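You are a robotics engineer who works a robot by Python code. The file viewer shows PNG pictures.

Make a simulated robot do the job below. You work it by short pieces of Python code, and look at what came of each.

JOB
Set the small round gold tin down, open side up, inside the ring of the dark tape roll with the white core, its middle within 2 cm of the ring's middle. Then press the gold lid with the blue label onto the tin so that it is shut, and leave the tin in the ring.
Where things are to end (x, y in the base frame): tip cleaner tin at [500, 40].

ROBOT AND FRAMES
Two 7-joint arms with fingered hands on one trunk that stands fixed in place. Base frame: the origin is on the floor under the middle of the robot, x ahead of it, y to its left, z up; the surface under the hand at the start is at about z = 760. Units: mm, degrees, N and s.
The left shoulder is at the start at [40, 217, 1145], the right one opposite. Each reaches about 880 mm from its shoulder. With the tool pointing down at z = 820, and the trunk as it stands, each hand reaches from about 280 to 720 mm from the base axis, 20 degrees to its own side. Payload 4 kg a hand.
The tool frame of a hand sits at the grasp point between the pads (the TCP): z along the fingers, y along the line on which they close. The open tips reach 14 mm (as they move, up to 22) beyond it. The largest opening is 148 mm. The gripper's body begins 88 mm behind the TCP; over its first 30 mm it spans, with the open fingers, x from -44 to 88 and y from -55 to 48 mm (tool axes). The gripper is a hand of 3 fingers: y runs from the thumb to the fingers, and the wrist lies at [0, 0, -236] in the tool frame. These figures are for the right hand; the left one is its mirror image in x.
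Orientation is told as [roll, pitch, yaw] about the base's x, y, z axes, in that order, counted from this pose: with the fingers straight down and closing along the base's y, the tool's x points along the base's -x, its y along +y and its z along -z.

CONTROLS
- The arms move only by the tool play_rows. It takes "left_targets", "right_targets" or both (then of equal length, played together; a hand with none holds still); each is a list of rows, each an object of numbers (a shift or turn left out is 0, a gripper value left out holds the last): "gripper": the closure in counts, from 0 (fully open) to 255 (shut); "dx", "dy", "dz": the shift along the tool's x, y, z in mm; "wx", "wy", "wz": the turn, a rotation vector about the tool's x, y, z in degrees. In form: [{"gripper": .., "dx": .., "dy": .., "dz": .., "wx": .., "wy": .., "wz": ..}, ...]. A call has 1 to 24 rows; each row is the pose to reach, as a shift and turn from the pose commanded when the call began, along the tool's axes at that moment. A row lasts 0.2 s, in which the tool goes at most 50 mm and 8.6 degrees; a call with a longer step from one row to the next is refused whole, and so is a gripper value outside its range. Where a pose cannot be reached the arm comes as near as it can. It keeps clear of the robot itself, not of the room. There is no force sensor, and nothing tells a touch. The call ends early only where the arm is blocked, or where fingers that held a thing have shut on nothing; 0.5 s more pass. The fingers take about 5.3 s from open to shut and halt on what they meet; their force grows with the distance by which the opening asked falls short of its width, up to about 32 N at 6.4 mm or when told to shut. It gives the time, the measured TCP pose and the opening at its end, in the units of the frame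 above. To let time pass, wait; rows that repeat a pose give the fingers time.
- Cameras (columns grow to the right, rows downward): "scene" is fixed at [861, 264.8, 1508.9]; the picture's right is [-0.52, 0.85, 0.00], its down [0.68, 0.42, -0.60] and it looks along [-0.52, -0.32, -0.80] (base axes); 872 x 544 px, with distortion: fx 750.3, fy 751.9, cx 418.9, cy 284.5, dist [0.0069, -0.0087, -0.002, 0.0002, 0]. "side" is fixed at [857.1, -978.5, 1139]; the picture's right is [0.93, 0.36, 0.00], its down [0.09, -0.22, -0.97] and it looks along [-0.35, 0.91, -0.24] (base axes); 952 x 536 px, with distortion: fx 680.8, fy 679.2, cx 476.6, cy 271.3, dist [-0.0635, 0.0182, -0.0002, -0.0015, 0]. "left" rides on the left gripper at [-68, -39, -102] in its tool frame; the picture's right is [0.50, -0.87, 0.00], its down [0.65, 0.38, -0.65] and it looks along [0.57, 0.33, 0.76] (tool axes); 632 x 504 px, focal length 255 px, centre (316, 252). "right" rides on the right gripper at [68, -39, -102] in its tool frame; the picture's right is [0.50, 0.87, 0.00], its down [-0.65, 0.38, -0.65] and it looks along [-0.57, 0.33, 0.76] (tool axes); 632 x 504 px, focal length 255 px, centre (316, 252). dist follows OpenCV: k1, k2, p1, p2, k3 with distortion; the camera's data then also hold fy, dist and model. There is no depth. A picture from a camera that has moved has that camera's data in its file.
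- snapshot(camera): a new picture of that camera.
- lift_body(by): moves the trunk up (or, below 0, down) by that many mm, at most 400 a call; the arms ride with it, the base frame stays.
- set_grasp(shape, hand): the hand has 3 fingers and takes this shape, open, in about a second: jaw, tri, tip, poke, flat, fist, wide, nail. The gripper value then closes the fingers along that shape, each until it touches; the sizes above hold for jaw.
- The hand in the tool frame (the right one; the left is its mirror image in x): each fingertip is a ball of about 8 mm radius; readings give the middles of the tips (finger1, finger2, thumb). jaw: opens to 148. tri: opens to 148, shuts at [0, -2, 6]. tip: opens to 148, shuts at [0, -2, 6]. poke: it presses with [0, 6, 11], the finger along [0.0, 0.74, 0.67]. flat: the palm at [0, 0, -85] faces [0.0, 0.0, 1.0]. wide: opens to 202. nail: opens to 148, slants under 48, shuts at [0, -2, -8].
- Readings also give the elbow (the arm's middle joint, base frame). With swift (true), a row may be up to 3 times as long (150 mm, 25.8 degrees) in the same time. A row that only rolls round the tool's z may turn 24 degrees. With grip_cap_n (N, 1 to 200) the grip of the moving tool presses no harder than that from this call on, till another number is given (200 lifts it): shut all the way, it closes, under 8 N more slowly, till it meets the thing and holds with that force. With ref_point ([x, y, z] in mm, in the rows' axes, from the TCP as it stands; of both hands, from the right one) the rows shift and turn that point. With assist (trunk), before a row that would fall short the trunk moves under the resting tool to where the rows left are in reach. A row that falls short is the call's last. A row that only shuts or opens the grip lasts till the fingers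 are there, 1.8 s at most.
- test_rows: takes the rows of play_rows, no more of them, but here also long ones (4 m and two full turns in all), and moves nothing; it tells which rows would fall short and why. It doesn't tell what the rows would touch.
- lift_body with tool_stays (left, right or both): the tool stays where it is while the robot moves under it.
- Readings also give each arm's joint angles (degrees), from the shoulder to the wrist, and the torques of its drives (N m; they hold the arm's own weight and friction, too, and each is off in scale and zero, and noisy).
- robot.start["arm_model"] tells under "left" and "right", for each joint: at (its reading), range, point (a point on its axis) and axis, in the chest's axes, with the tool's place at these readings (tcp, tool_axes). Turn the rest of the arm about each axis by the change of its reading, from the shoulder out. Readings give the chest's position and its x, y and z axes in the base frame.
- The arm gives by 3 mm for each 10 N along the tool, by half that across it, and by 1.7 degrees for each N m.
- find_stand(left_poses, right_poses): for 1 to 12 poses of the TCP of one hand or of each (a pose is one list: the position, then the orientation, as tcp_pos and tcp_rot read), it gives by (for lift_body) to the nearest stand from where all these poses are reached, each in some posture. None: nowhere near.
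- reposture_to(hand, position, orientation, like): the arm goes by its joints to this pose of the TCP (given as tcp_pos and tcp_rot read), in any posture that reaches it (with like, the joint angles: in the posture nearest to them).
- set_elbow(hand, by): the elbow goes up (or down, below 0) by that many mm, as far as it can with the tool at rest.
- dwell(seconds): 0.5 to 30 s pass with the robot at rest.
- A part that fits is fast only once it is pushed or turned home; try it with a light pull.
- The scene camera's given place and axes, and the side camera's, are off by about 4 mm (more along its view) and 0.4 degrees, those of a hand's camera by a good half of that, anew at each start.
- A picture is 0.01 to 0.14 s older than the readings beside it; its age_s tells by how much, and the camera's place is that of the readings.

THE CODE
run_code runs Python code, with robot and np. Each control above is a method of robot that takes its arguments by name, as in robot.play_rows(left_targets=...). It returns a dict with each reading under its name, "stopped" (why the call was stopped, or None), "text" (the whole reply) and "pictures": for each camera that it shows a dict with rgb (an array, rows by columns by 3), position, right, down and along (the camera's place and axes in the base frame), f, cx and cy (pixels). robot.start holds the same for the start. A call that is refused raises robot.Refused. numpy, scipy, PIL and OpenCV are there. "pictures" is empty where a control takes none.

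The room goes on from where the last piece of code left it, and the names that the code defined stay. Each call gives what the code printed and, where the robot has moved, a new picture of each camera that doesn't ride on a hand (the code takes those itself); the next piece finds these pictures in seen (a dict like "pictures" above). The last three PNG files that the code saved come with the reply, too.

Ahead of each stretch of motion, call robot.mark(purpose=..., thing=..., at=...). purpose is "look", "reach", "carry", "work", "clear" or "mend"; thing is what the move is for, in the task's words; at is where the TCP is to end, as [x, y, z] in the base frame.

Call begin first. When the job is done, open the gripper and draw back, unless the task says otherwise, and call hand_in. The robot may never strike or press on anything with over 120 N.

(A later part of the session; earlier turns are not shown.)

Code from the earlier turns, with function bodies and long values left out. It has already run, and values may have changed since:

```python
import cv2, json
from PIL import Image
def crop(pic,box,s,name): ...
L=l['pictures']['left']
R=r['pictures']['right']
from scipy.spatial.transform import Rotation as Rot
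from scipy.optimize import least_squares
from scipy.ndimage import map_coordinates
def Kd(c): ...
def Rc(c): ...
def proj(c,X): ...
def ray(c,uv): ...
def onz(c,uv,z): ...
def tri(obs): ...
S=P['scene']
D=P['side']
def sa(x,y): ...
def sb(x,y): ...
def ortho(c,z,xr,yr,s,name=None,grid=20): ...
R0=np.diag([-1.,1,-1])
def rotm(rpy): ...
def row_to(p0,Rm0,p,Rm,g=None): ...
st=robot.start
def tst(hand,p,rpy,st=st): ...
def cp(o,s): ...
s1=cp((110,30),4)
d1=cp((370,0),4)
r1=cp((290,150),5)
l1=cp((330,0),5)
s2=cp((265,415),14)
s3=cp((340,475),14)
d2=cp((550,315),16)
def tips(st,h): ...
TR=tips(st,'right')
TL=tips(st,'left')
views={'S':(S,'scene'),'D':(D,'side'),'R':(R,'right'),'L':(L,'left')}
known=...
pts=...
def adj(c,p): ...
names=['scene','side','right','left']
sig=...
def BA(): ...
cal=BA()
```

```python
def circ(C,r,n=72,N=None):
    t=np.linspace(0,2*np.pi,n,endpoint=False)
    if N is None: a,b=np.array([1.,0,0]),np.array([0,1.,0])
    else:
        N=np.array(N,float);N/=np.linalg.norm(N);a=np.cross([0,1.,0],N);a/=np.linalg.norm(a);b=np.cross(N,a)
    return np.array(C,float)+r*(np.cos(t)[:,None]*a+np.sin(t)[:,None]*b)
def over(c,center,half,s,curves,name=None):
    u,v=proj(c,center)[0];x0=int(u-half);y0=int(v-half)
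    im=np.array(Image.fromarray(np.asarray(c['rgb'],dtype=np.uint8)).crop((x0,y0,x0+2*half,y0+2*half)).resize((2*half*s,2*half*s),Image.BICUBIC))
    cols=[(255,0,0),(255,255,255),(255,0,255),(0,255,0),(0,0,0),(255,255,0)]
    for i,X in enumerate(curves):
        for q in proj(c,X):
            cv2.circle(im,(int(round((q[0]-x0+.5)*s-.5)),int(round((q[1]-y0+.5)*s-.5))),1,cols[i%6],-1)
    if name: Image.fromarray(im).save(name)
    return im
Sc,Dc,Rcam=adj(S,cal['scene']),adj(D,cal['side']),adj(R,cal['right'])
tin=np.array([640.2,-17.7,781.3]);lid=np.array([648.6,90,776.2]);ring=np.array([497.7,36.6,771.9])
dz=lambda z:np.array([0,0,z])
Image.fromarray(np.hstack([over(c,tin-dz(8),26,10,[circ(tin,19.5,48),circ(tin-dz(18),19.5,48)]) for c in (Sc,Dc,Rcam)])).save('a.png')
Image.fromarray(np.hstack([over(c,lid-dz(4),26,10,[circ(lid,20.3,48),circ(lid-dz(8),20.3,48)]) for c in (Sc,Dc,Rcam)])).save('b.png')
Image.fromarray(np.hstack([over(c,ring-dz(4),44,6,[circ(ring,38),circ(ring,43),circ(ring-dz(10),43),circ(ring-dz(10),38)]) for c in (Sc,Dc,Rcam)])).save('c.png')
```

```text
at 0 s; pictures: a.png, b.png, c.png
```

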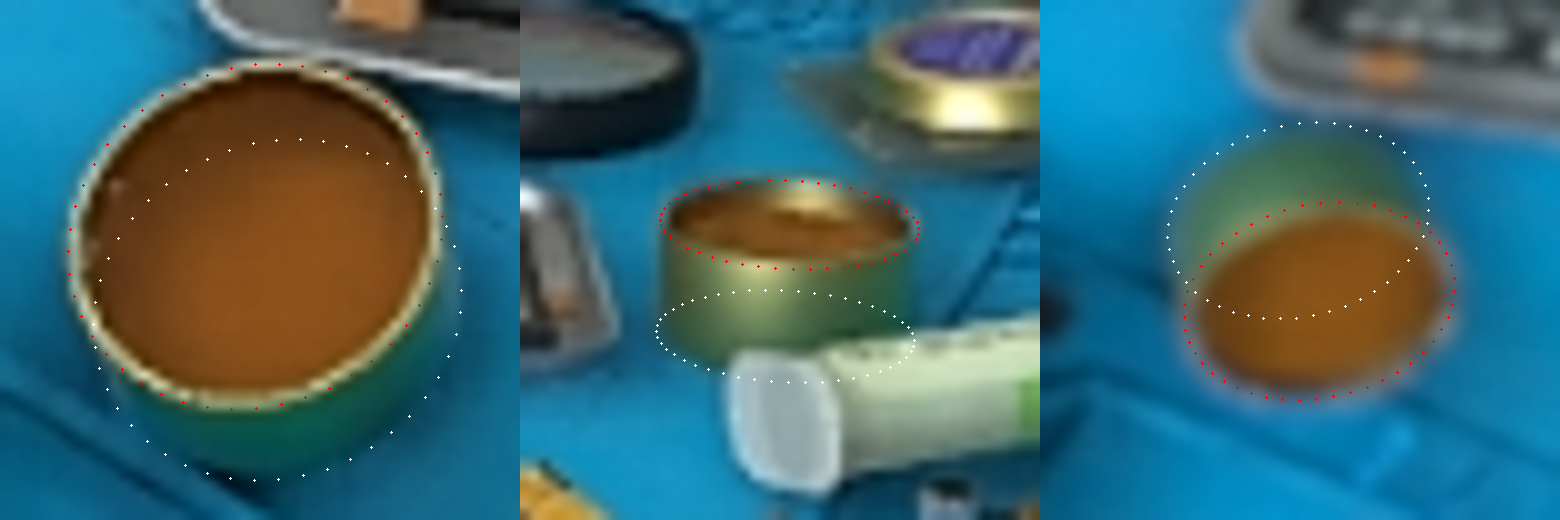

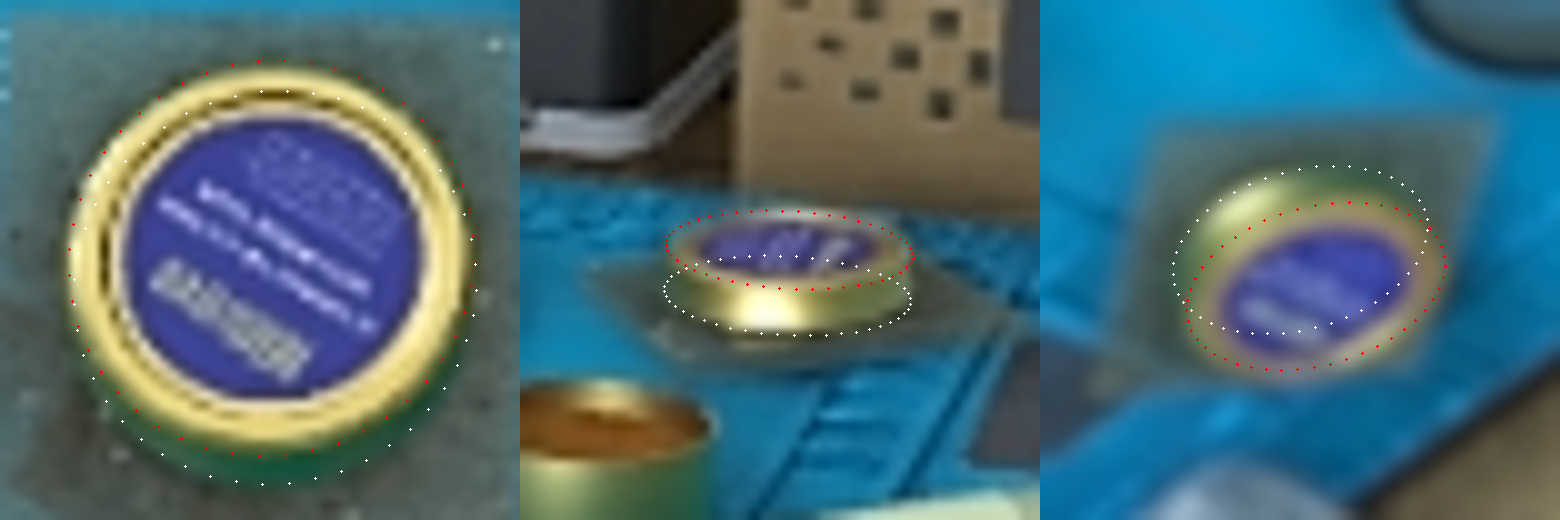

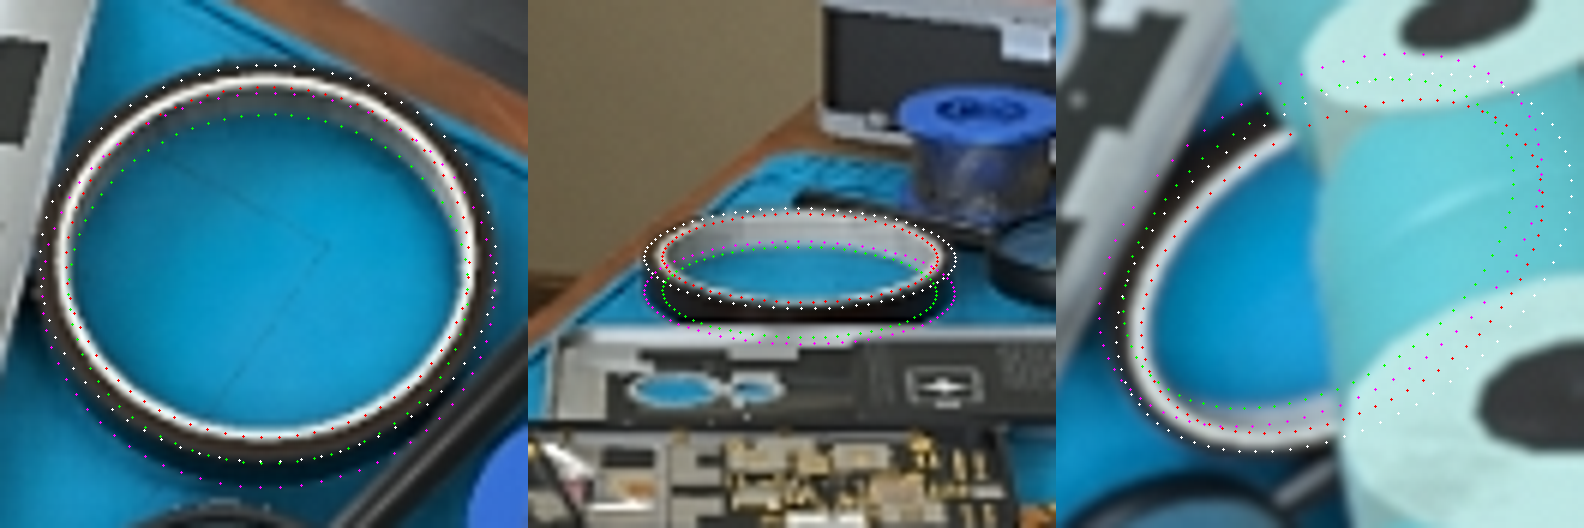

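```python
xr,yr,s=(570,720),(-100,130),5
im=ortho(Sc,771,xr,yr,s)
def dot(im,x,y,r,col): cv2.circle(im,(int((yr[1]-y)*s),int((xr[1]-x)*s)),int(r*s),col,1)
dot(im,tin[0],tin[1],19.5,(255,0,0))
for yaw,col in((-15,(255,255,255)),(20,(255,0,255))):
    for a in(-90,30,150):
        t=np.radians(a+yaw);dot(im,tin[0]+34*np.cos(t),tin[1]+34*np.sin(t),8,col)
im2=ortho(Rcam,771,xr,yr,s)
dot(im2,tin[0],tin[1],19.5,(255,0,0))
for yaw,col in((-15,(255,255,255)),(20,(255,0,255))):
    for a in(-90,30,150):
        t=np.radians(a+yaw);dot(im2,tin[0]+34*np.cos(t),tin[1]+34*np.sin(t),8,col)
Image.fromarray(im).save('a.png');Image.fromarray(im2).save('b.png')
print(onz(Sc,[(55,458)],760))
```

```text
[[ 777.62 -233.09  760.  ]]
at 0 s; pictures: a.png, b.png
```

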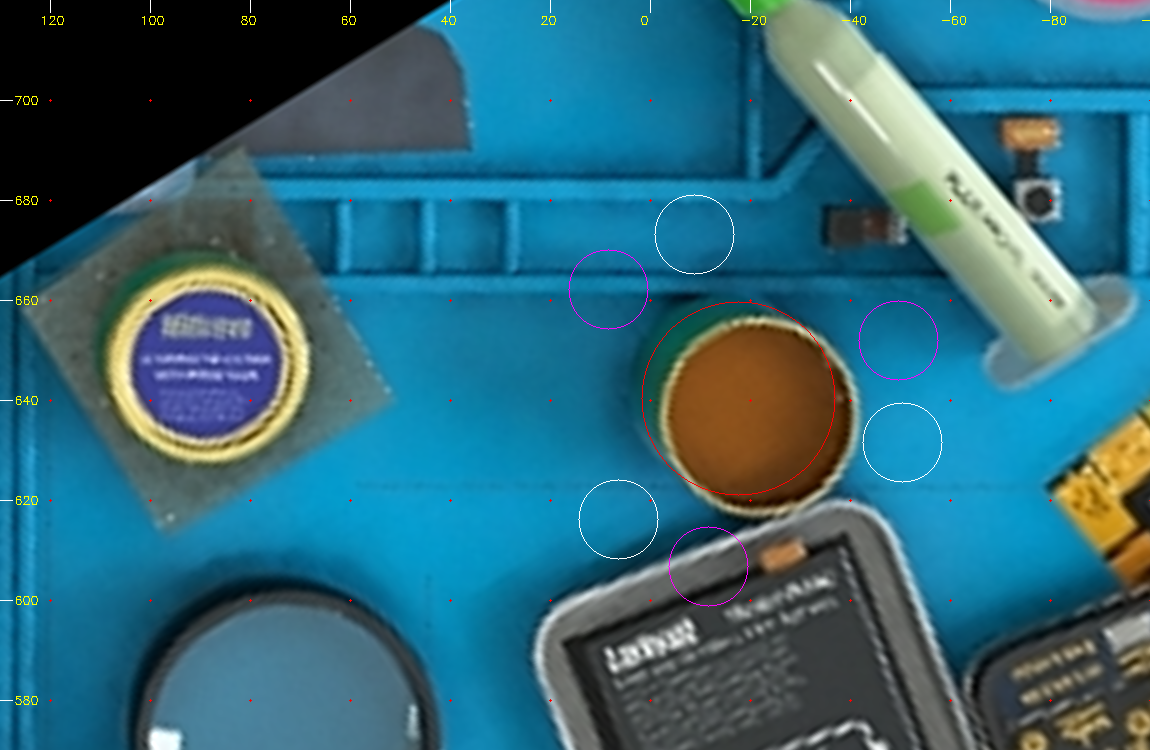

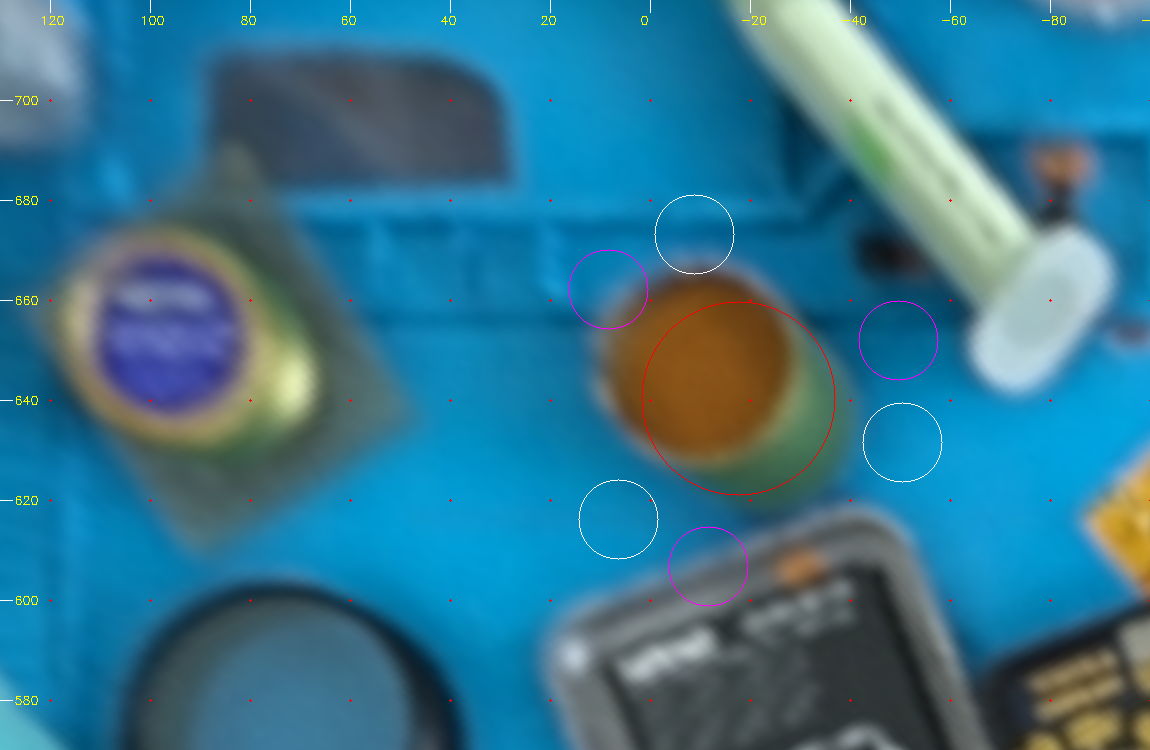

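```python
from scipy.spatial.transform import Slerp
from scipy.special import comb
state=dict(robot.start)
cmd={h:[np.array(state[h+'_tcp_pos'],float),rotm(state[h+'_tcp_rot'])] for h in('left','right')}
def ease(u): return 0.5-0.5*np.cos(np.pi*u)
def path(hand,p,rpy=None,n=10,via=(),g=None,e=ease):
    p0,Rm0=cmd[hand]; Rm=Rm0 if rpy is None else (rotm(rpy) if np.ndim(rpy)==1 else rpy)
    C=np.array([p0,*via,p],float);k=len(C)-1
    sl=Slerp([0,1],Rot.from_matrix([Rm0,Rm]));out=[]
    for i in range(1,n+1):
        u=min(1,e(i/n))
        q=sum(comb(k,j)*u**j*(1-u)**(k-j)*C[j] for j in range(k+1))
        out.append((q,sl(u).as_matrix(),g[i-1] if isinstance(g,list) else g))
    return out
def rows(hand,pa): return [row_to(*cmd[hand],q,Rm,g) for q,Rm,g in pa]
def show(o,hands):
    print('t',o.get('time'),'stopped',o['stopped'],'chest',o.get('chest position'))
    for h in hands:
        for k in('tcp_pos','tcp_rot','finger_gap','fingertips','joint angles','joint torques','elbow'): print(' ',h,k,o.get(h+'_'+k))
log=[]
def play(left=None,right=None,**kw):
    global state
    a={}
    if left: a['left_targets']=rows('left',left)
    if right: a['right_targets']=rows('right',right)
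    o=robot.play_rows(**a,**kw);state=o;log.append(o)
    for h,pa in(('left',left),('right',right)):
        if pa: cmd[h]=[pa[-1][0].copy(),pa[-1][1].copy()]
    show(o,[h for h,pa in(('left',left),('right',right)) if pa])
    if o['stopped']: print(o['text'])
    return o
def test(left=None,right=None):
    a={}
    if left: a['left_targets']=rows('left',left)
    if right: a['right_targets']=rows('right',right)
    t=robot.test_rows(**a)['text'];print(t);return t.startswith('every row')
def snap(c): return robot.snapshot(camera=c)['pictures'][c]
def cnt(gap): return round(255*(1-gap/148))
pa=path('right',[640,-18,830],[0,0,-20],n=14,via=[[632,-30,915]],g=cnt(53))
if test(right=pa):
    robot.mark(purpose='reach',thing='small round gold tin',at=[640,-18,782])
    o=play(right=pa);print(o['text']);print(o['pictures'].keys())
    R2=snap('right');stR2=o
    Image.fromarray(R2['rgb']).resize((1264,1008),Image.BICUBIC).save('a.png')
```

```text
every row is in reach
right fingertips at the last pose, as now bent (base frame): [[587.0, 44.0, 825.0], [721.0, -5.0, 825.0], [612.0, -96.0, 825.0]]
t 3.5 stopped None chest [6.2, 0.6, 1143.5]
  right tcp_pos [641.1, -17.0, 830.4]
  right tcp_rot [-0.1, -0.3, -20.3]
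  right finger_gap 53.1
  right fingertips [[28.8, 16.5, 6.1], [-29.2, 16.2, 6.0], [0.1, -33.6, 5.4]]
  right joint angles [82.8, -3.3, -90.0, 34.8, -126.2, 101.2, 117.3]
  right joint torques [25.23, -0.23, 5.54, 0.4, -0.08, 0.03, 0.05]
  right elbow [400.9, -167.0, 1099.0]
time: 3.5
left_tcp_pos: [486.6, 229.9, 1049.9]
left_tcp_rot: [0.0, 0.1, 0.0]
left_finger_gap: 147.9
left_shape: jaw
left_fingertips: [[-71.0, 40.8, 6.3], [70.7, 40.9, 6.5], [0.1, -82.4, 5.9]]
left_joint angles: [112.1, 42.9, -95.8, 99.9, -112.8, 118.7, -73.1]
left_joint torques: [16.39, -1.96, 7.61, -1.78, 0.26, -0.17, -0.06]
left_elbow: [308.6, 444.4, 1250.1]
right_tcp_pos: [641.1, -17.0, 830.4]
right_tcp_rot: [-0.1, -0.3, -20.3]
right_finger_gap: 53.1
right_shape: jaw
right_fingertips: [[28.8, 16.5, 6.1], [-29.2, 16.2, 6.0], [0.1, -33.6, 5.4]]
right_joint angles: [82.8, -3.3, -90.0, 34.8, -126.2, 101.2, 117.3]
right_joint torques: [25.23, -0.23, 5.54, 0.4, -0.08, 0.03, 0.05]
right_elbow: [400.9, -167.0, 1099.0]
right joints allow a turn about the tool's z of: [60.0, -290.0]
trunk travel left (down, up): [-315.0, 191.0]
chest position: [6.2, 0.6, 1143.5]
chest axes: [[1.0, 0.0, -0.0052], [0.0, 1.0, -0.0012], [0.0052, 0.0012, 1.0]]
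dict_keys([])
at 3 s; pictures: scene, side, a.png
```

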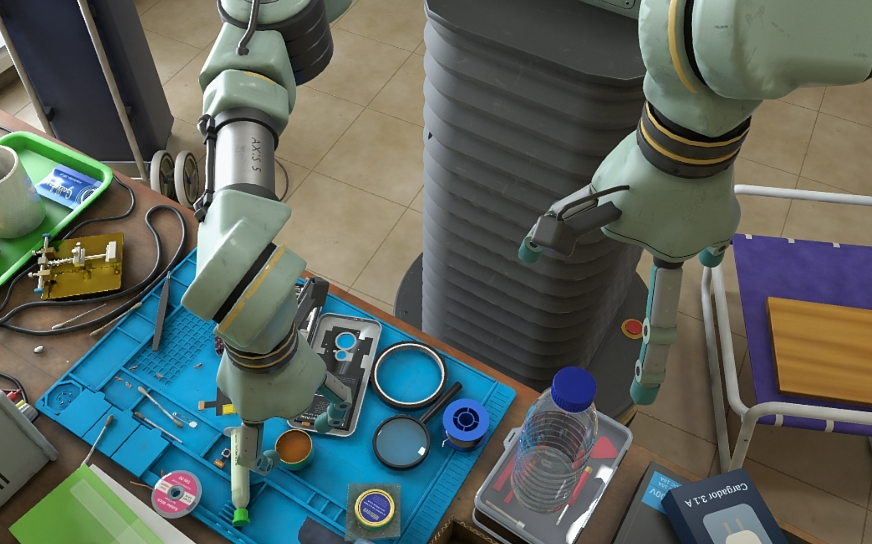

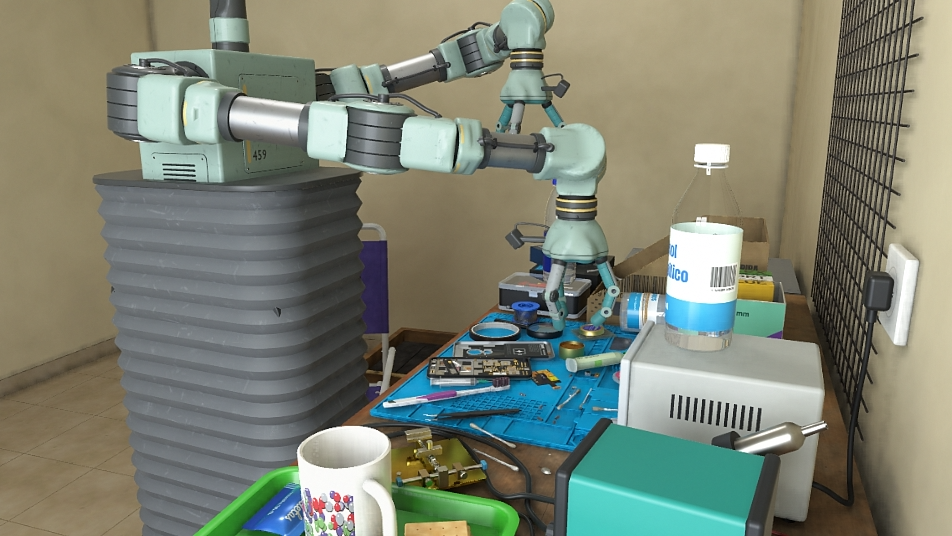

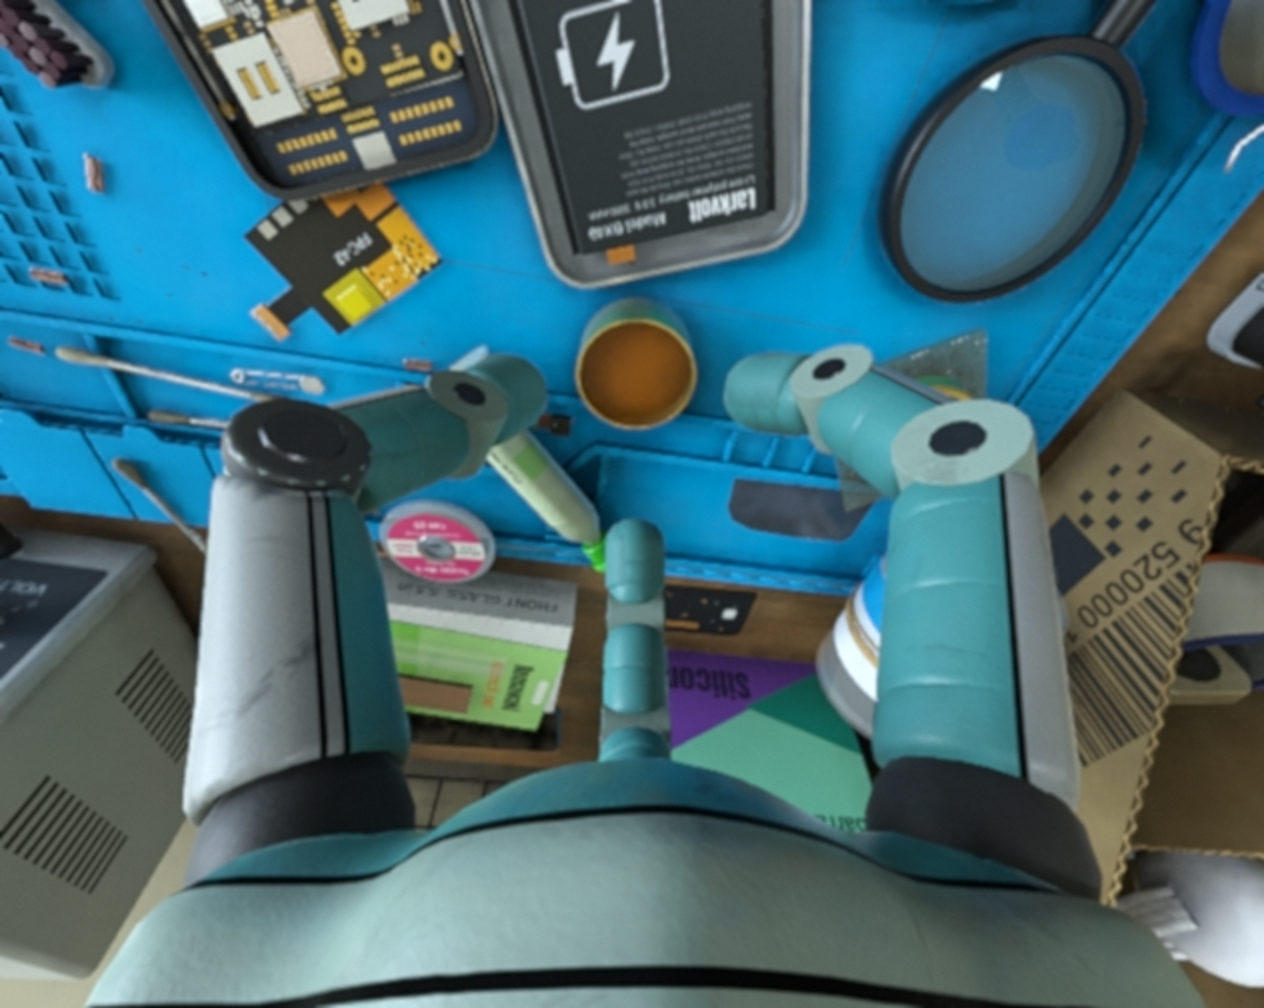

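```python
h2=cp((0,0),2)
views['R2']=(R2,'right')
def ridge_pts(c,C,r,w=3.0,n=60,N=None,score=None,mode='ridge'):
    im=np.asarray(c['rgb'],float); g=score(im) if score else im.sum(2)
    uv=proj(c,circ(C,r,n,N)); t=np.roll(uv,-1,0)-np.roll(uv,1,0); nr=np.c_[t[:,1],-t[:,0]];nr/=np.linalg.norm(nr,axis=1)[:,None]
    if ((uv-uv.mean(0))*nr).sum()<0: nr=-nr
    ss=np.arange(-w,w+.01,.1);out=[]
    for q,m in zip(uv,nr):
        pp=q+ss[:,None]*m; v=map_coordinates(g,[pp[:,1],pp[:,0]],order=3)
        if mode=='fall': v=-np.gradient(v)
        if mode=='rise': v=np.gradient(v)
        out.append(pp[np.argmax(v)])
    return np.array(out)
def circ_res(c,uv,C,r,N=None):
    cur=proj(c,circ(C,r,360,N));t=np.roll(cur,-1,0)-np.roll(cur,1,0);nr=np.c_[t[:,1],-t[:,0]];nr/=np.linalg.norm(nr,axis=1)[:,None]
    i=np.argmin(((uv[:,None]-cur[None])**2).sum(2),1)
    return ((uv-cur[i])*nr[i]).sum(1)
gold=lambda im: np.minimum(im[...,0],im[...,1])
R2c=adj(R2,cal['right'])
e2=ridge_pts(R2c,tin,19.1,4,score=gold); eS=ridge_pts(Sc,tin,19.1,2,score=gold)
o=least_squares(lambda x:np.r_[circ_res(R2c,e2,x[:3],x[3]),circ_res(Sc,eS,x[:3],x[3])],np.r_[tin,19.1],loss='soft_l1',f_scale=.3);print(o.x,np.std(o.fun))
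o2=least_squares(lambda x:circ_res(R2c,e2,x[:3],o.x[3]),tin,loss='soft_l1',f_scale=.3);print(o2.x,np.std(o2.fun))
o3=least_squares(lambda x:circ_res(Sc,eS,[x[0],x[1],781.3],x[2]),[640,-18,19],loss='soft_l1',f_scale=.3);print(o3.x,np.std(o3.fun))
pts['tin']['R2']=tuple(proj(R2c,o2.x)[0]);pts['tin']['S']=tuple(proj(Sc,[*o3.x[:2],781.3])[0]);pts['tab']['R2']=h2(621,254);pts['bolt']['R2']=h2(615,52);pts['wick']['R2']=h2(436,546)
def ball(c,X,r=8): return circ(X,r,24,N=np.array(X)-c['position'])
T2=tips(stR2,'right')
over(R2c,T2.mean(0),90,6,[circ(o2.x,o.x[3])]+[ball(R2c,X) for X in T2],'a.png')
print((R2['position']-stR2['right_tcp_pos'])@rotm(stR2['right_tcp_rot']),(R['position']-st['right_tcp_pos'])@rotm(st['right_tcp_rot']))
cal=BA()
```

```text
[639.6  -18.93 779.65  19.07] 0.29745811129709937
[639.56 -19.05 779.87] 0.09479533092502489
[639.92 -17.88  18.93] 0.2565465751458652
[  68.6   -40.14 -101.59] [  67.65  -37.6  -103.05]
scene [ 4.22  3.94 -0.92 -0.06 -0.13  0.13] [2.6  2.21 2.12 0.18 0.21 0.14]
side [-0.19  0.69  6.68  0.11  0.23 -0.11] [2.43 2.42 4.62 0.14 0.14 0.18]
right [ 0.06  1.27 -0.31 -0.09  0.23 -0.07] [0.98 1.19 0.99 0.14 0.12 0.16]
left [ 3.42  0.86  2.88 -0.   -0.05 -0.  ] [1.21 1.32 2.11 0.15 0.17 0.16]
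tin [639.06 -17.83 781.73] [0.87 0.85 1.29]
lid [647.67  89.63 776.29] [0.98 0.94 1.47]
ring [497.27  36.36 772.5 ] [1.13 1.04 1.47]
spool [523.03 122.81 792.59] [1.04 0.97 1.48]
magn [571.57  72.76 772.45] [1.06 0.97 1.65]
hole1 [495.89 -53.55 765.06] [1.02 1.02 1.34]
hole2 [514.48 -46.07 764.85] [0.99 0.99 1.32]
tab [606.86 -27.75 768.09] [0.88 0.87 1.33]
bolt [562.17 -35.98 768.5 ] [0.92 0.9  1.36]
wick [739.71 -91.21 773.2 ] [0.97 0.94 1.52]
cap [ 556.72  223.93 1007.76] [1.   0.85 1.42]
res [-1.9 -0.4 -0.  -0.  -0.5 -0.2 -0.   0.2 -0.2  0.2  0.4  0.2 -0.3  0.2
  0.3 -0.4  0.1  0.3  1.1  1.   0.2  0.  -0.5  0.3 -0.1  0.1 -0.1  0.2
  0.3 -0.3  0.   0.5 -0.3  0.6  0.1 -0.3  0.4  0.2  0.1  0.  -0.2 -0.
 -0.  -0.1  0.2 -0.2 -0.5  1.1 -0.1  1.7 -0.3  0.2  0.7 -0.4  0.2 -0.7
 -0.   0.1  0.4 -0.3  0.  -0.4  0.5 -0.2 -0.6 -0.4 -0.2 -0.1  0.1  0.3
 -0.9  0.7 -0.  -0.4 -0.1 -0.6  0.2 -0.1  0.  -0.3 -0.5 -1.   0.4  0.5
 -0.2  0.4 -0.1 -0.7  0.1  0.1]
at 3 s; pictures: a.png
```

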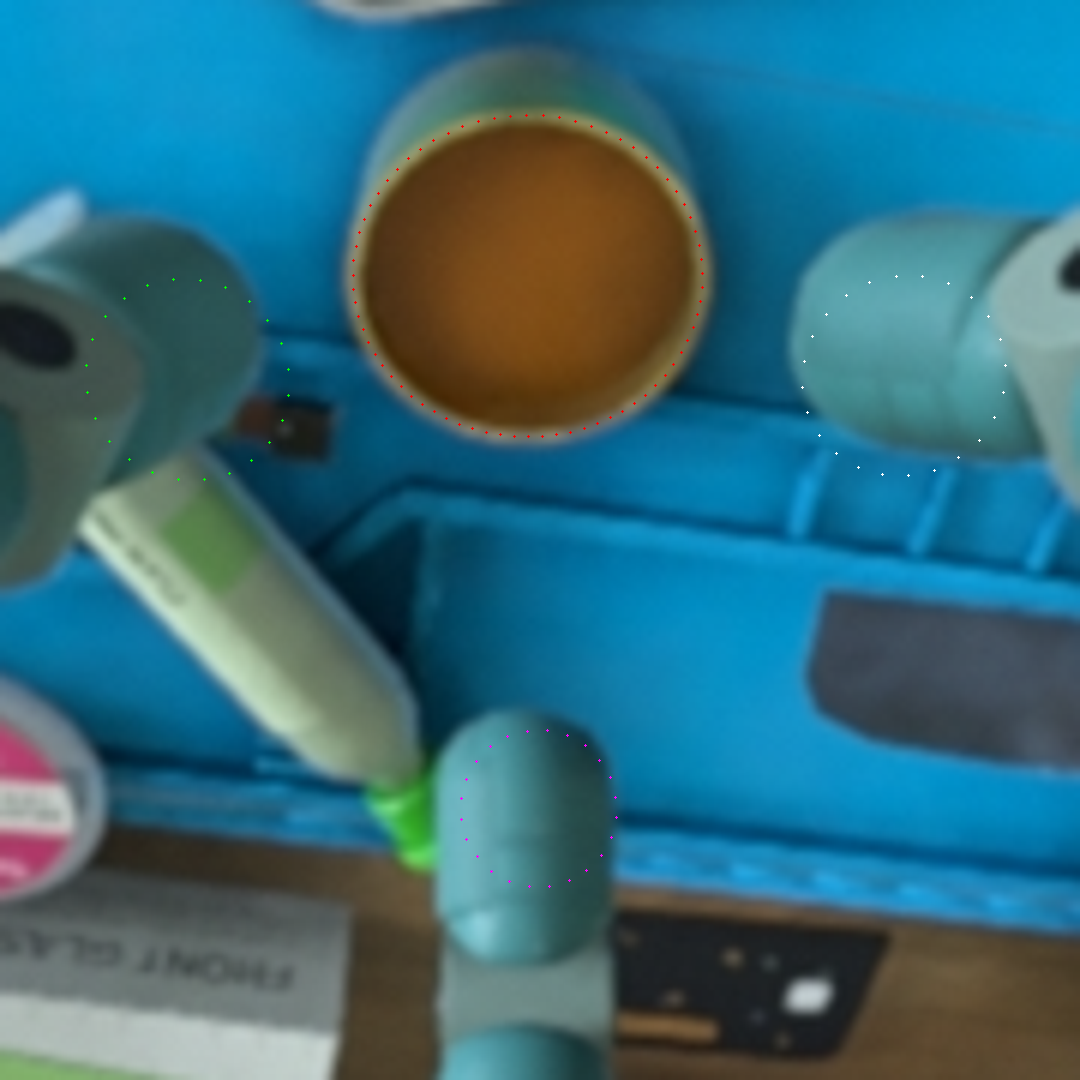

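```python
pa=path('right',[639.4,-18.2,782],n=6)
if test(right=pa):
    robot.mark(purpose='reach',thing='small round gold tin',at=[639.4,-18.2,782])
    o=play(right=pa)
    R3=snap('right');stR3=o
    if not o['stopped'] and np.linalg.norm(np.array(o['right_tcp_pos'])-[639.4,-18.2,782])<3.5:
        o=play(right=[(cmd['right'][0],cmd['right'][1],255)],grip_cap_n=10)
        R4=snap('right');stR4=o
        Image.fromarray(np.hstack([R3['rgb'][130:370,196:436],R4['rgb'][130:370,196:436]])).resize((1440,720),Image.BICUBIC).save('a.png')
```

```text
every row is in reach
right fingertips at the last pose, as now bent (base frame): [[618.0, 7.0, 777.0], [673.0, -13.0, 777.0], [628.0, -51.0, 777.0]]
t 5.2 stopped None chest [6.1, 0.9, 1143.5]
  right tcp_pos [642.2, -18.3, 781.9]
  right tcp_rot [-0.1, -0.2, -20.3]
  right finger_gap 53.1
  right fingertips [[28.8, 16.5, 6.1], [-29.2, 16.2, 6.0], [0.1, -33.6, 5.4]]
  right joint angles [78.2, -7.0, -89.8, 25.6, -125.9, 95.7, 114.6]
  right joint torques [24.67, -1.24, 4.19, 0.63, -0.09, 0.03, 0.09]
  right elbow [390.9, -142.5, 1071.9]
t 7.0 stopped None chest [6.1, 0.8, 1143.5]
  right tcp_pos [642.4, -18.4, 782.0]
  right tcp_rot [-0.1, -0.3, -20.3]
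  right finger_gap 34.0
  right fingertips [[21.9, 13.6, 5.6], [-20.7, 11.8, 6.4], [0.3, -24.5, 5.4]]
  right joint angles [78.2, -6.9, -89.8, 25.6, -125.9, 95.6, 114.6]
  right joint torques [24.54, -0.61, 4.05, 0.32, -0.07, 0.19, 0.04]
  right elbow [390.9, -142.5, 1071.9]
at 7 s; pictures: scene, side, a.png
```

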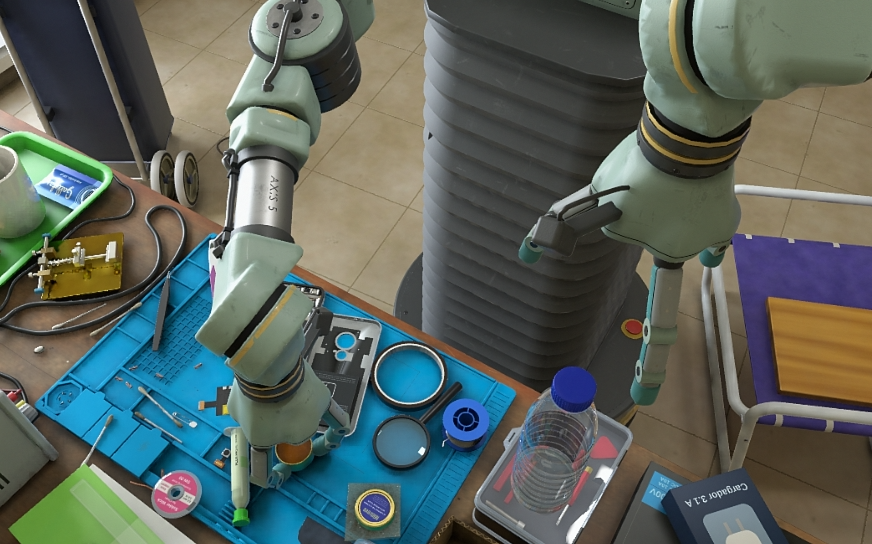

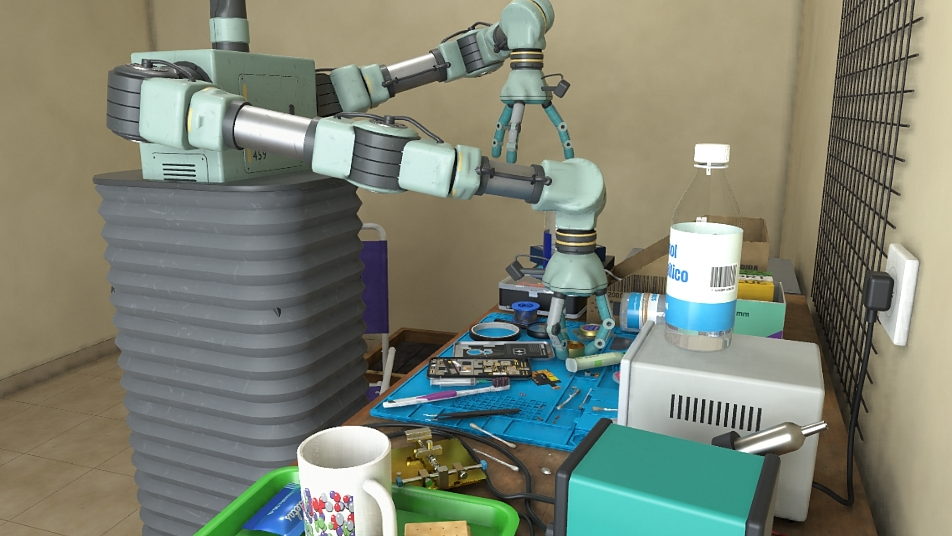

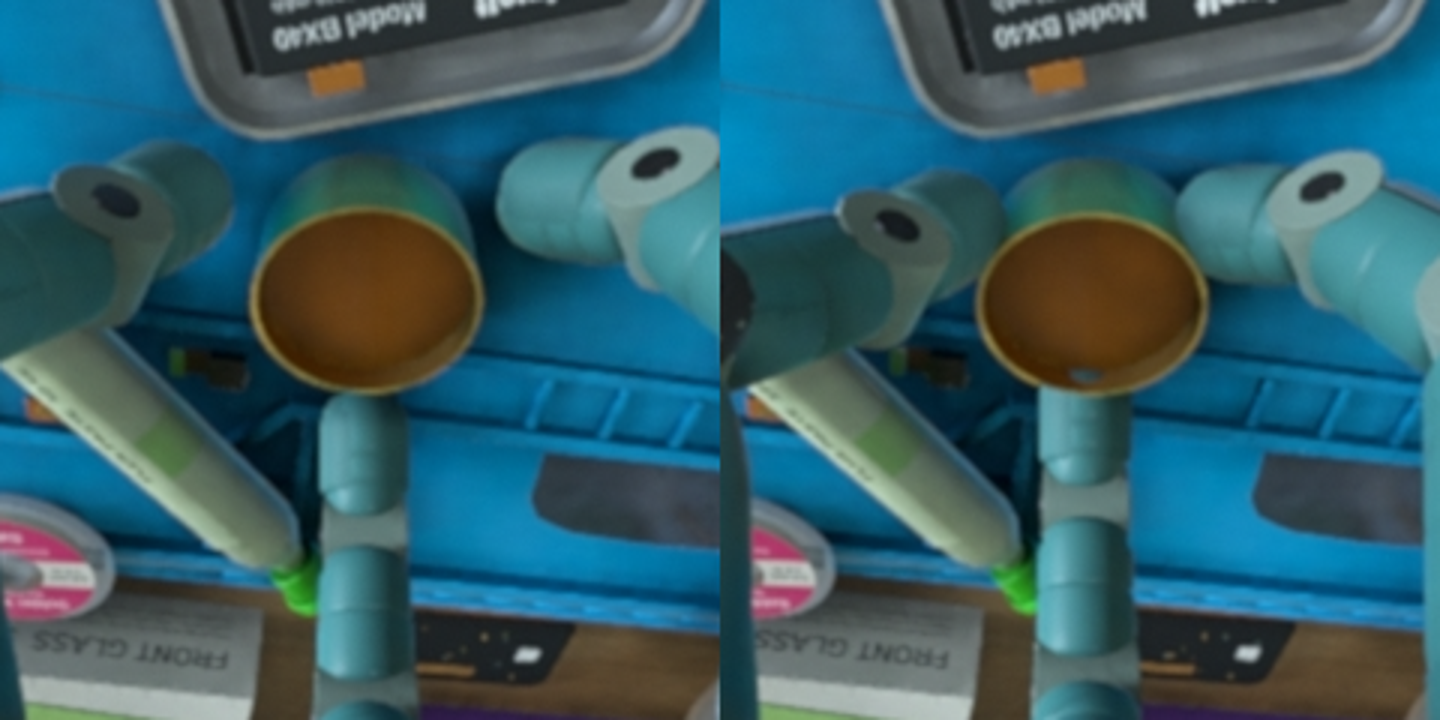

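```python
def toolcam(c,hand):
    # TCP pose as implied by the camera's own data
    return (c['position']-np.array(state[hand+'_tcp_pos']))@rotm(state[hand+'_tcp_rot'])
print(toolcam(R4,'right'))
pa=path('right',[497.5,36,806],n=12,via=[[639,-18,850],[500,35,850]])
if test(right=pa):
    robot.mark(purpose='carry',thing='small round gold tin',at=[497.5,36,782])
    o=play(right=pa)
    R5=snap('right');stR5=o;print(toolcam(R5,'right'))
    Image.fromarray(R5['rgb']).resize((1264,1008),Image.BICUBIC).save('a.png')
```

```text
[  69.46  -38.65 -102.7 ]
every row is in reach
right fingertips at the last pose, as now bent (base frame): [[481.0, 55.0, 801.0], [521.0, 40.0, 802.0], [489.0, 13.0, 801.0]]
t 10.7 stopped None chest [5.8, 0.6, 1143.5]
  right tcp_pos [496.7, 35.6, 805.7]
  right tcp_rot [-0.1, -0.3, -20.3]
  right finger_gap 34.0
  right fingertips [[21.9, 13.6, 5.6], [-21.1, 11.8, 4.9], [0.3, -24.5, 5.4]]
  right joint angles [78.3, 6.4, -91.0, 82.6, -134.5, 104.2, 154.2]
  right joint torques [22.45, -0.47, 9.87, 1.35, -0.06, 0.19, 0.1]
  right elbow [399.0, -229.2, 1070.0]
[  67.13  -40.04 -105.08]
at 11 s; pictures: scene, side, a.png
```

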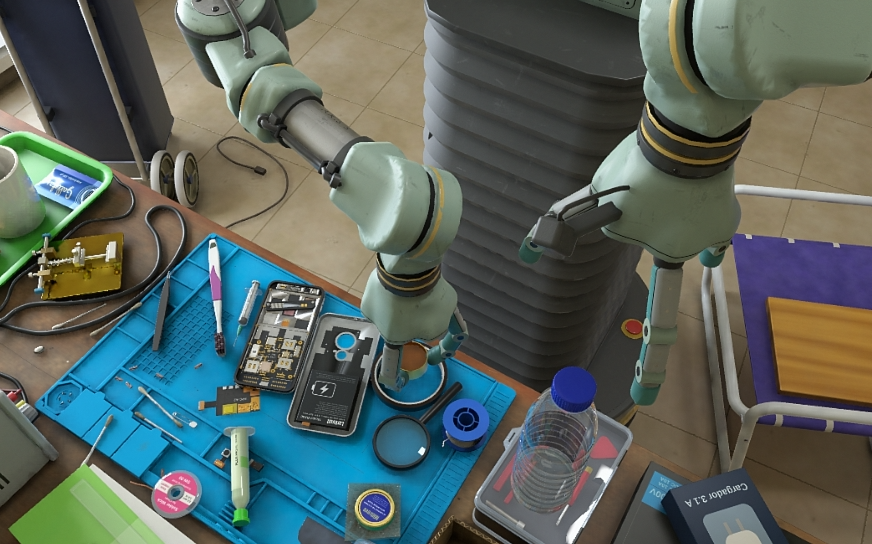

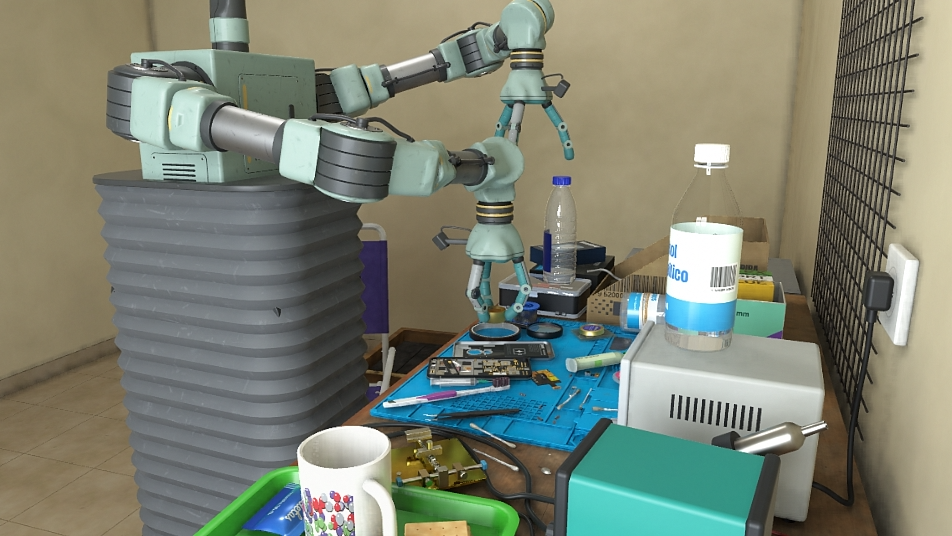

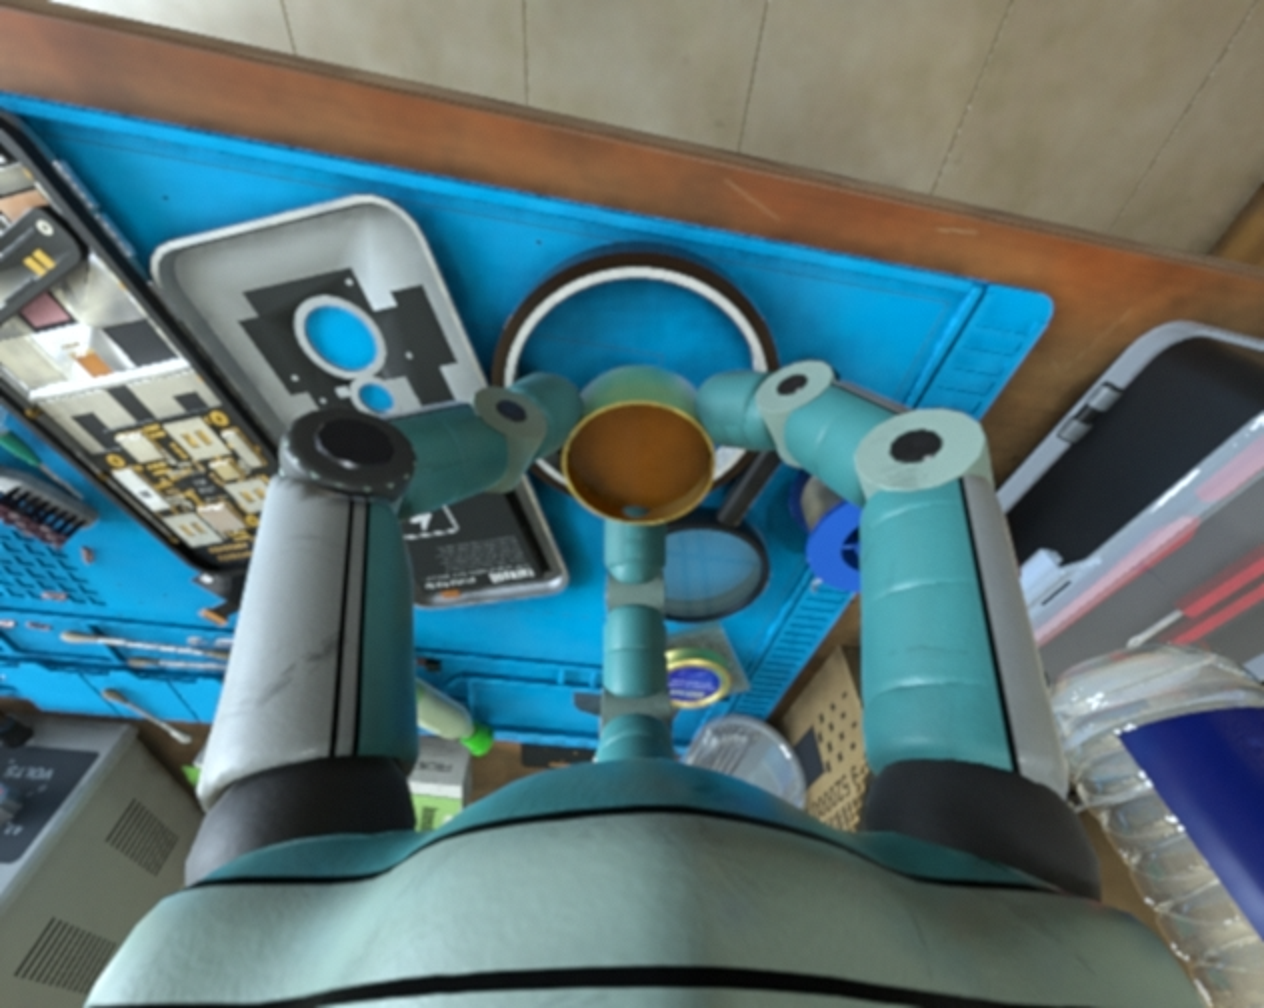

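```python
R5c=adj(R5,cal['right'])
C=np.array([497,36,805.])
for w in(7,3):
    e=ridge_pts(R5c,C,19.05,w,score=gold)
    o=least_squares(lambda x:circ_res(R5c,e,x,19.05),C,loss='cauchy',f_scale=.3);C=o.x
print('tin',C,np.median(abs(o.fun)))
o=least_squares(lambda x:circ_res(R5c,e,x[:3],19.05,N=[x[3],x[4],1]),np.r_[C,0,0],loss='cauchy',f_scale=.3);print(o.x[:3],np.degrees(o.x[3:]))
white=lambda im: im.min(2)
G=np.array([497.3,36.4,772.5])
for w in(5,3):
    e=ridge_pts(R5c,G,39.2,w,n=90,score=lambda im:cv2.GaussianBlur(white(im),(0,0),1.5))
    e=e[map_coordinates(white(R5['rgb'].astype(float)),[e[:,1],e[:,0]],order=1)>140]
    e=e[(e[:,1]<180)|(e[:,1]>225)]
    o=least_squares(lambda x:circ_res(R5c,e,x,39.2),G,loss='cauchy',f_scale=.5);G=o.x
print('ring',G,len(e),np.median(abs(o.fun)))
over(R5c,G,90,5,[circ(C,19.05),circ(G,39.2)],'a.png')
crop(seen['side'],(450,250,550,350),9,'b.png')
```

```text
tin [496.74  35.69 807.81] 0.110930265253059
[496.79  35.68 807.74] [ 0.02 -0.52]
ring [499.6   35.31 770.78] 43 0.10857382930766056
at 11 s; pictures: a.png, b.png
```

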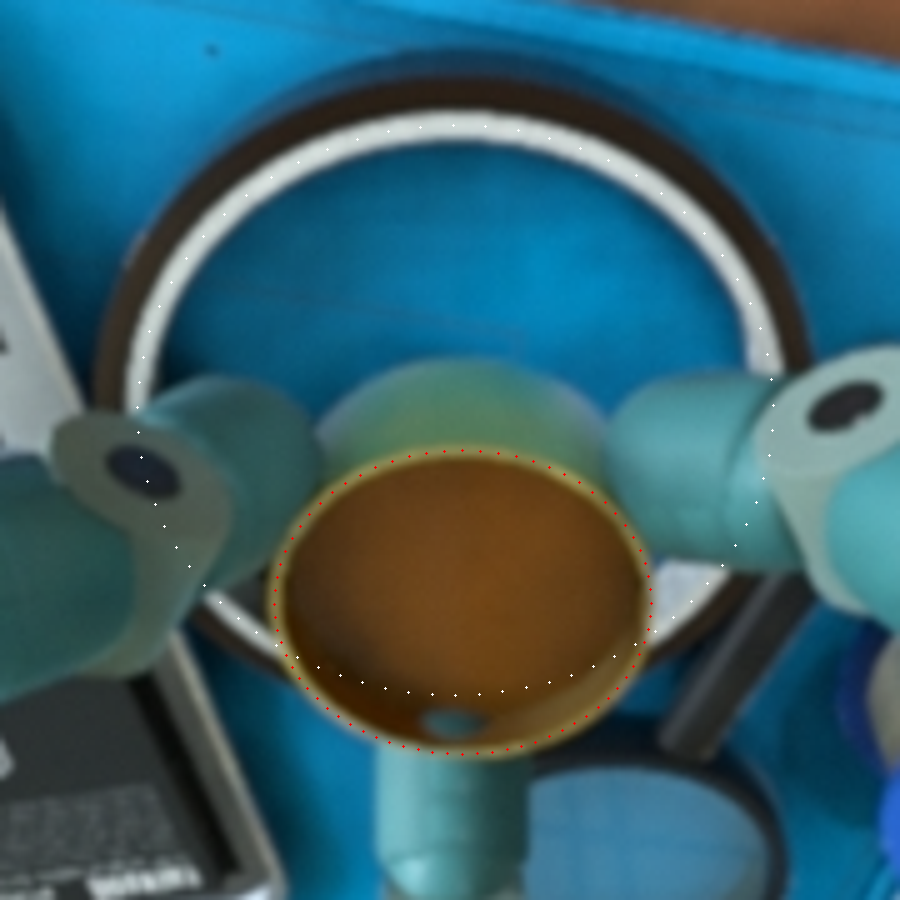

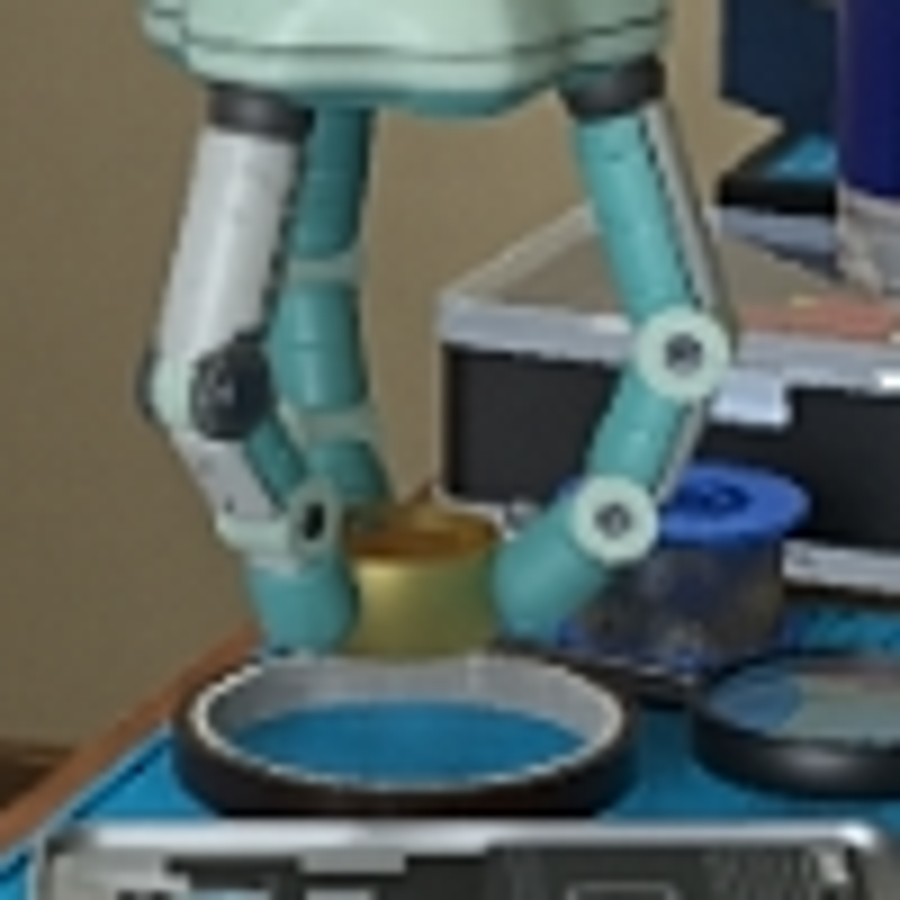

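```python
Sc,Dc=adj(S,cal['scene']),adj(D,cal['side'])
eS_ring=ridge_pts(Sc,[497.3,36.4,772.5],39,2,n=90,score=white)
for z in(770,772.5):
    o=least_squares(lambda x:circ_res(Sc,eS_ring,[x[0],x[1],z],x[2]),[497,36,39],loss='cauchy',f_scale=.3);print(z,o.x,np.median(abs(o.fun)))
def fit_tin(c,C,r=19.05,ws=(7,3),keep=None):
    C=np.array(C,float)
    for w in ws:
        e=ridge_pts(c,C,r,w,score=gold)
        if keep: e=e[keep(e)]
        o=least_squares(lambda x:circ_res(c,e,x,r),C,loss='cauchy',f_scale=.3);C=o.x
    return C,e,np.median(abs(o.fun))
for c in(R3,R4):
    cc=adj(c,cal['right']);C_,e,m=fit_tin(cc,[640,-18,781]);print(C_,m,Rc(cc)@(C_-cc['position']))
print(Rc(R5c)@(C-R5c['position']))
for k,uv in(('hole1',(339,337)),('hole2',(373,398)),('tab',(450,594)),('lid',(693,684))):
    print(k,onz(R5c,[h2(*uv)],{'hole1':765,'hole2':765,'tab':768.1,'lid':776.3}[k]))
```

```text
770 [495.38  34.69  38.64] 0.054237270870015876
772.5 [496.62  35.49  38.51] 0.05423727429894912
[640.16 -17.03 780.78] 0.08879311020899337 [  0.84  -9.93 129.67]
[641.35 -16.05 780.69] 0.19007666021469527 [  1.76  -9.28 130.57]
[  1.53  -9.21 129.37]
hole1 [[495.6  -54.88 765.  ]]
hole2 [[515.09 -48.22 765.  ]]
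tab [[608.44 -29.05 768.1 ]]
lid [[649.3   90.61 776.3 ]]
at 11 s; pictures: none, as the robot has not moved
```

```python
pa=path('right',[498.6,35.8,780.3],n=5)
robot.mark(purpose='carry',thing='small round gold tin',at=[498.6,35.8,780.3])
o=play(right=pa)
R6=snap('right');stR6=o;print(toolcam(R6,'right'))
R6c=adj(R6,cal['right'])
C,e,m=fit_tin(R6c,[498,36,781]);print('tin',C,m,Rc(R6c)@(C-R6c['position']))
def fit_ring(c,G,keep=None):
    G=np.array(G,float)
    for w in(7,3):
        e=ridge_pts(c,G,38.5,w,n=90,score=lambda im:cv2.GaussianBlur(white(im),(0,0),1.5))
        e=e[map_coordinates(white(c['rgb'].astype(float)),[e[:,1],e[:,0]],order=1)>130]
        if keep: e=e[keep(e)]
        o=least_squares(lambda x:circ_res(c,e,x,38.5),G,loss='cauchy',f_scale=.4);G=o.x
    return G,e,np.median(abs(o.fun))
G,e,m=fit_ring(R6c,[497.5,36,772.5]);print('ring',G,len(e),m)
over(R6c,G,110,4,[circ(C,19.05),circ(G,38.5)],'a.png')
crop(snap('side'),(450,260,550,360),9,'b.png')
```

```text
t 12.1 stopped None chest [5.8, 0.7, 1143.5]
  right tcp_pos [498.1, 35.7, 781.8]
  right tcp_rot [-0.1, -0.3, -20.3]
  right finger_gap 33.7
  right fingertips [[22.0, 12.3, 5.2], [-20.4, 12.1, 5.8], [0.3, -24.5, 5.4]]
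  right joint angles [75.8, 6.0, -91.8, 80.6, -135.7, 102.0, 154.1]
  right joint torques [21.35, -1.41, 9.17, 1.08, -0.11, -0.03, 0.02]
  right elbow [391.3, -222.2, 1055.1]
[  65.97  -40.88 -102.58]
tin [498.7   34.26 781.45] 0.12374267302563198 [  1.43  -9.41 129.15]
ring [499.74  34.38 771.52] 51 0.06588292590455584
at 12 s; pictures: scene, side, a.png, b.png
```

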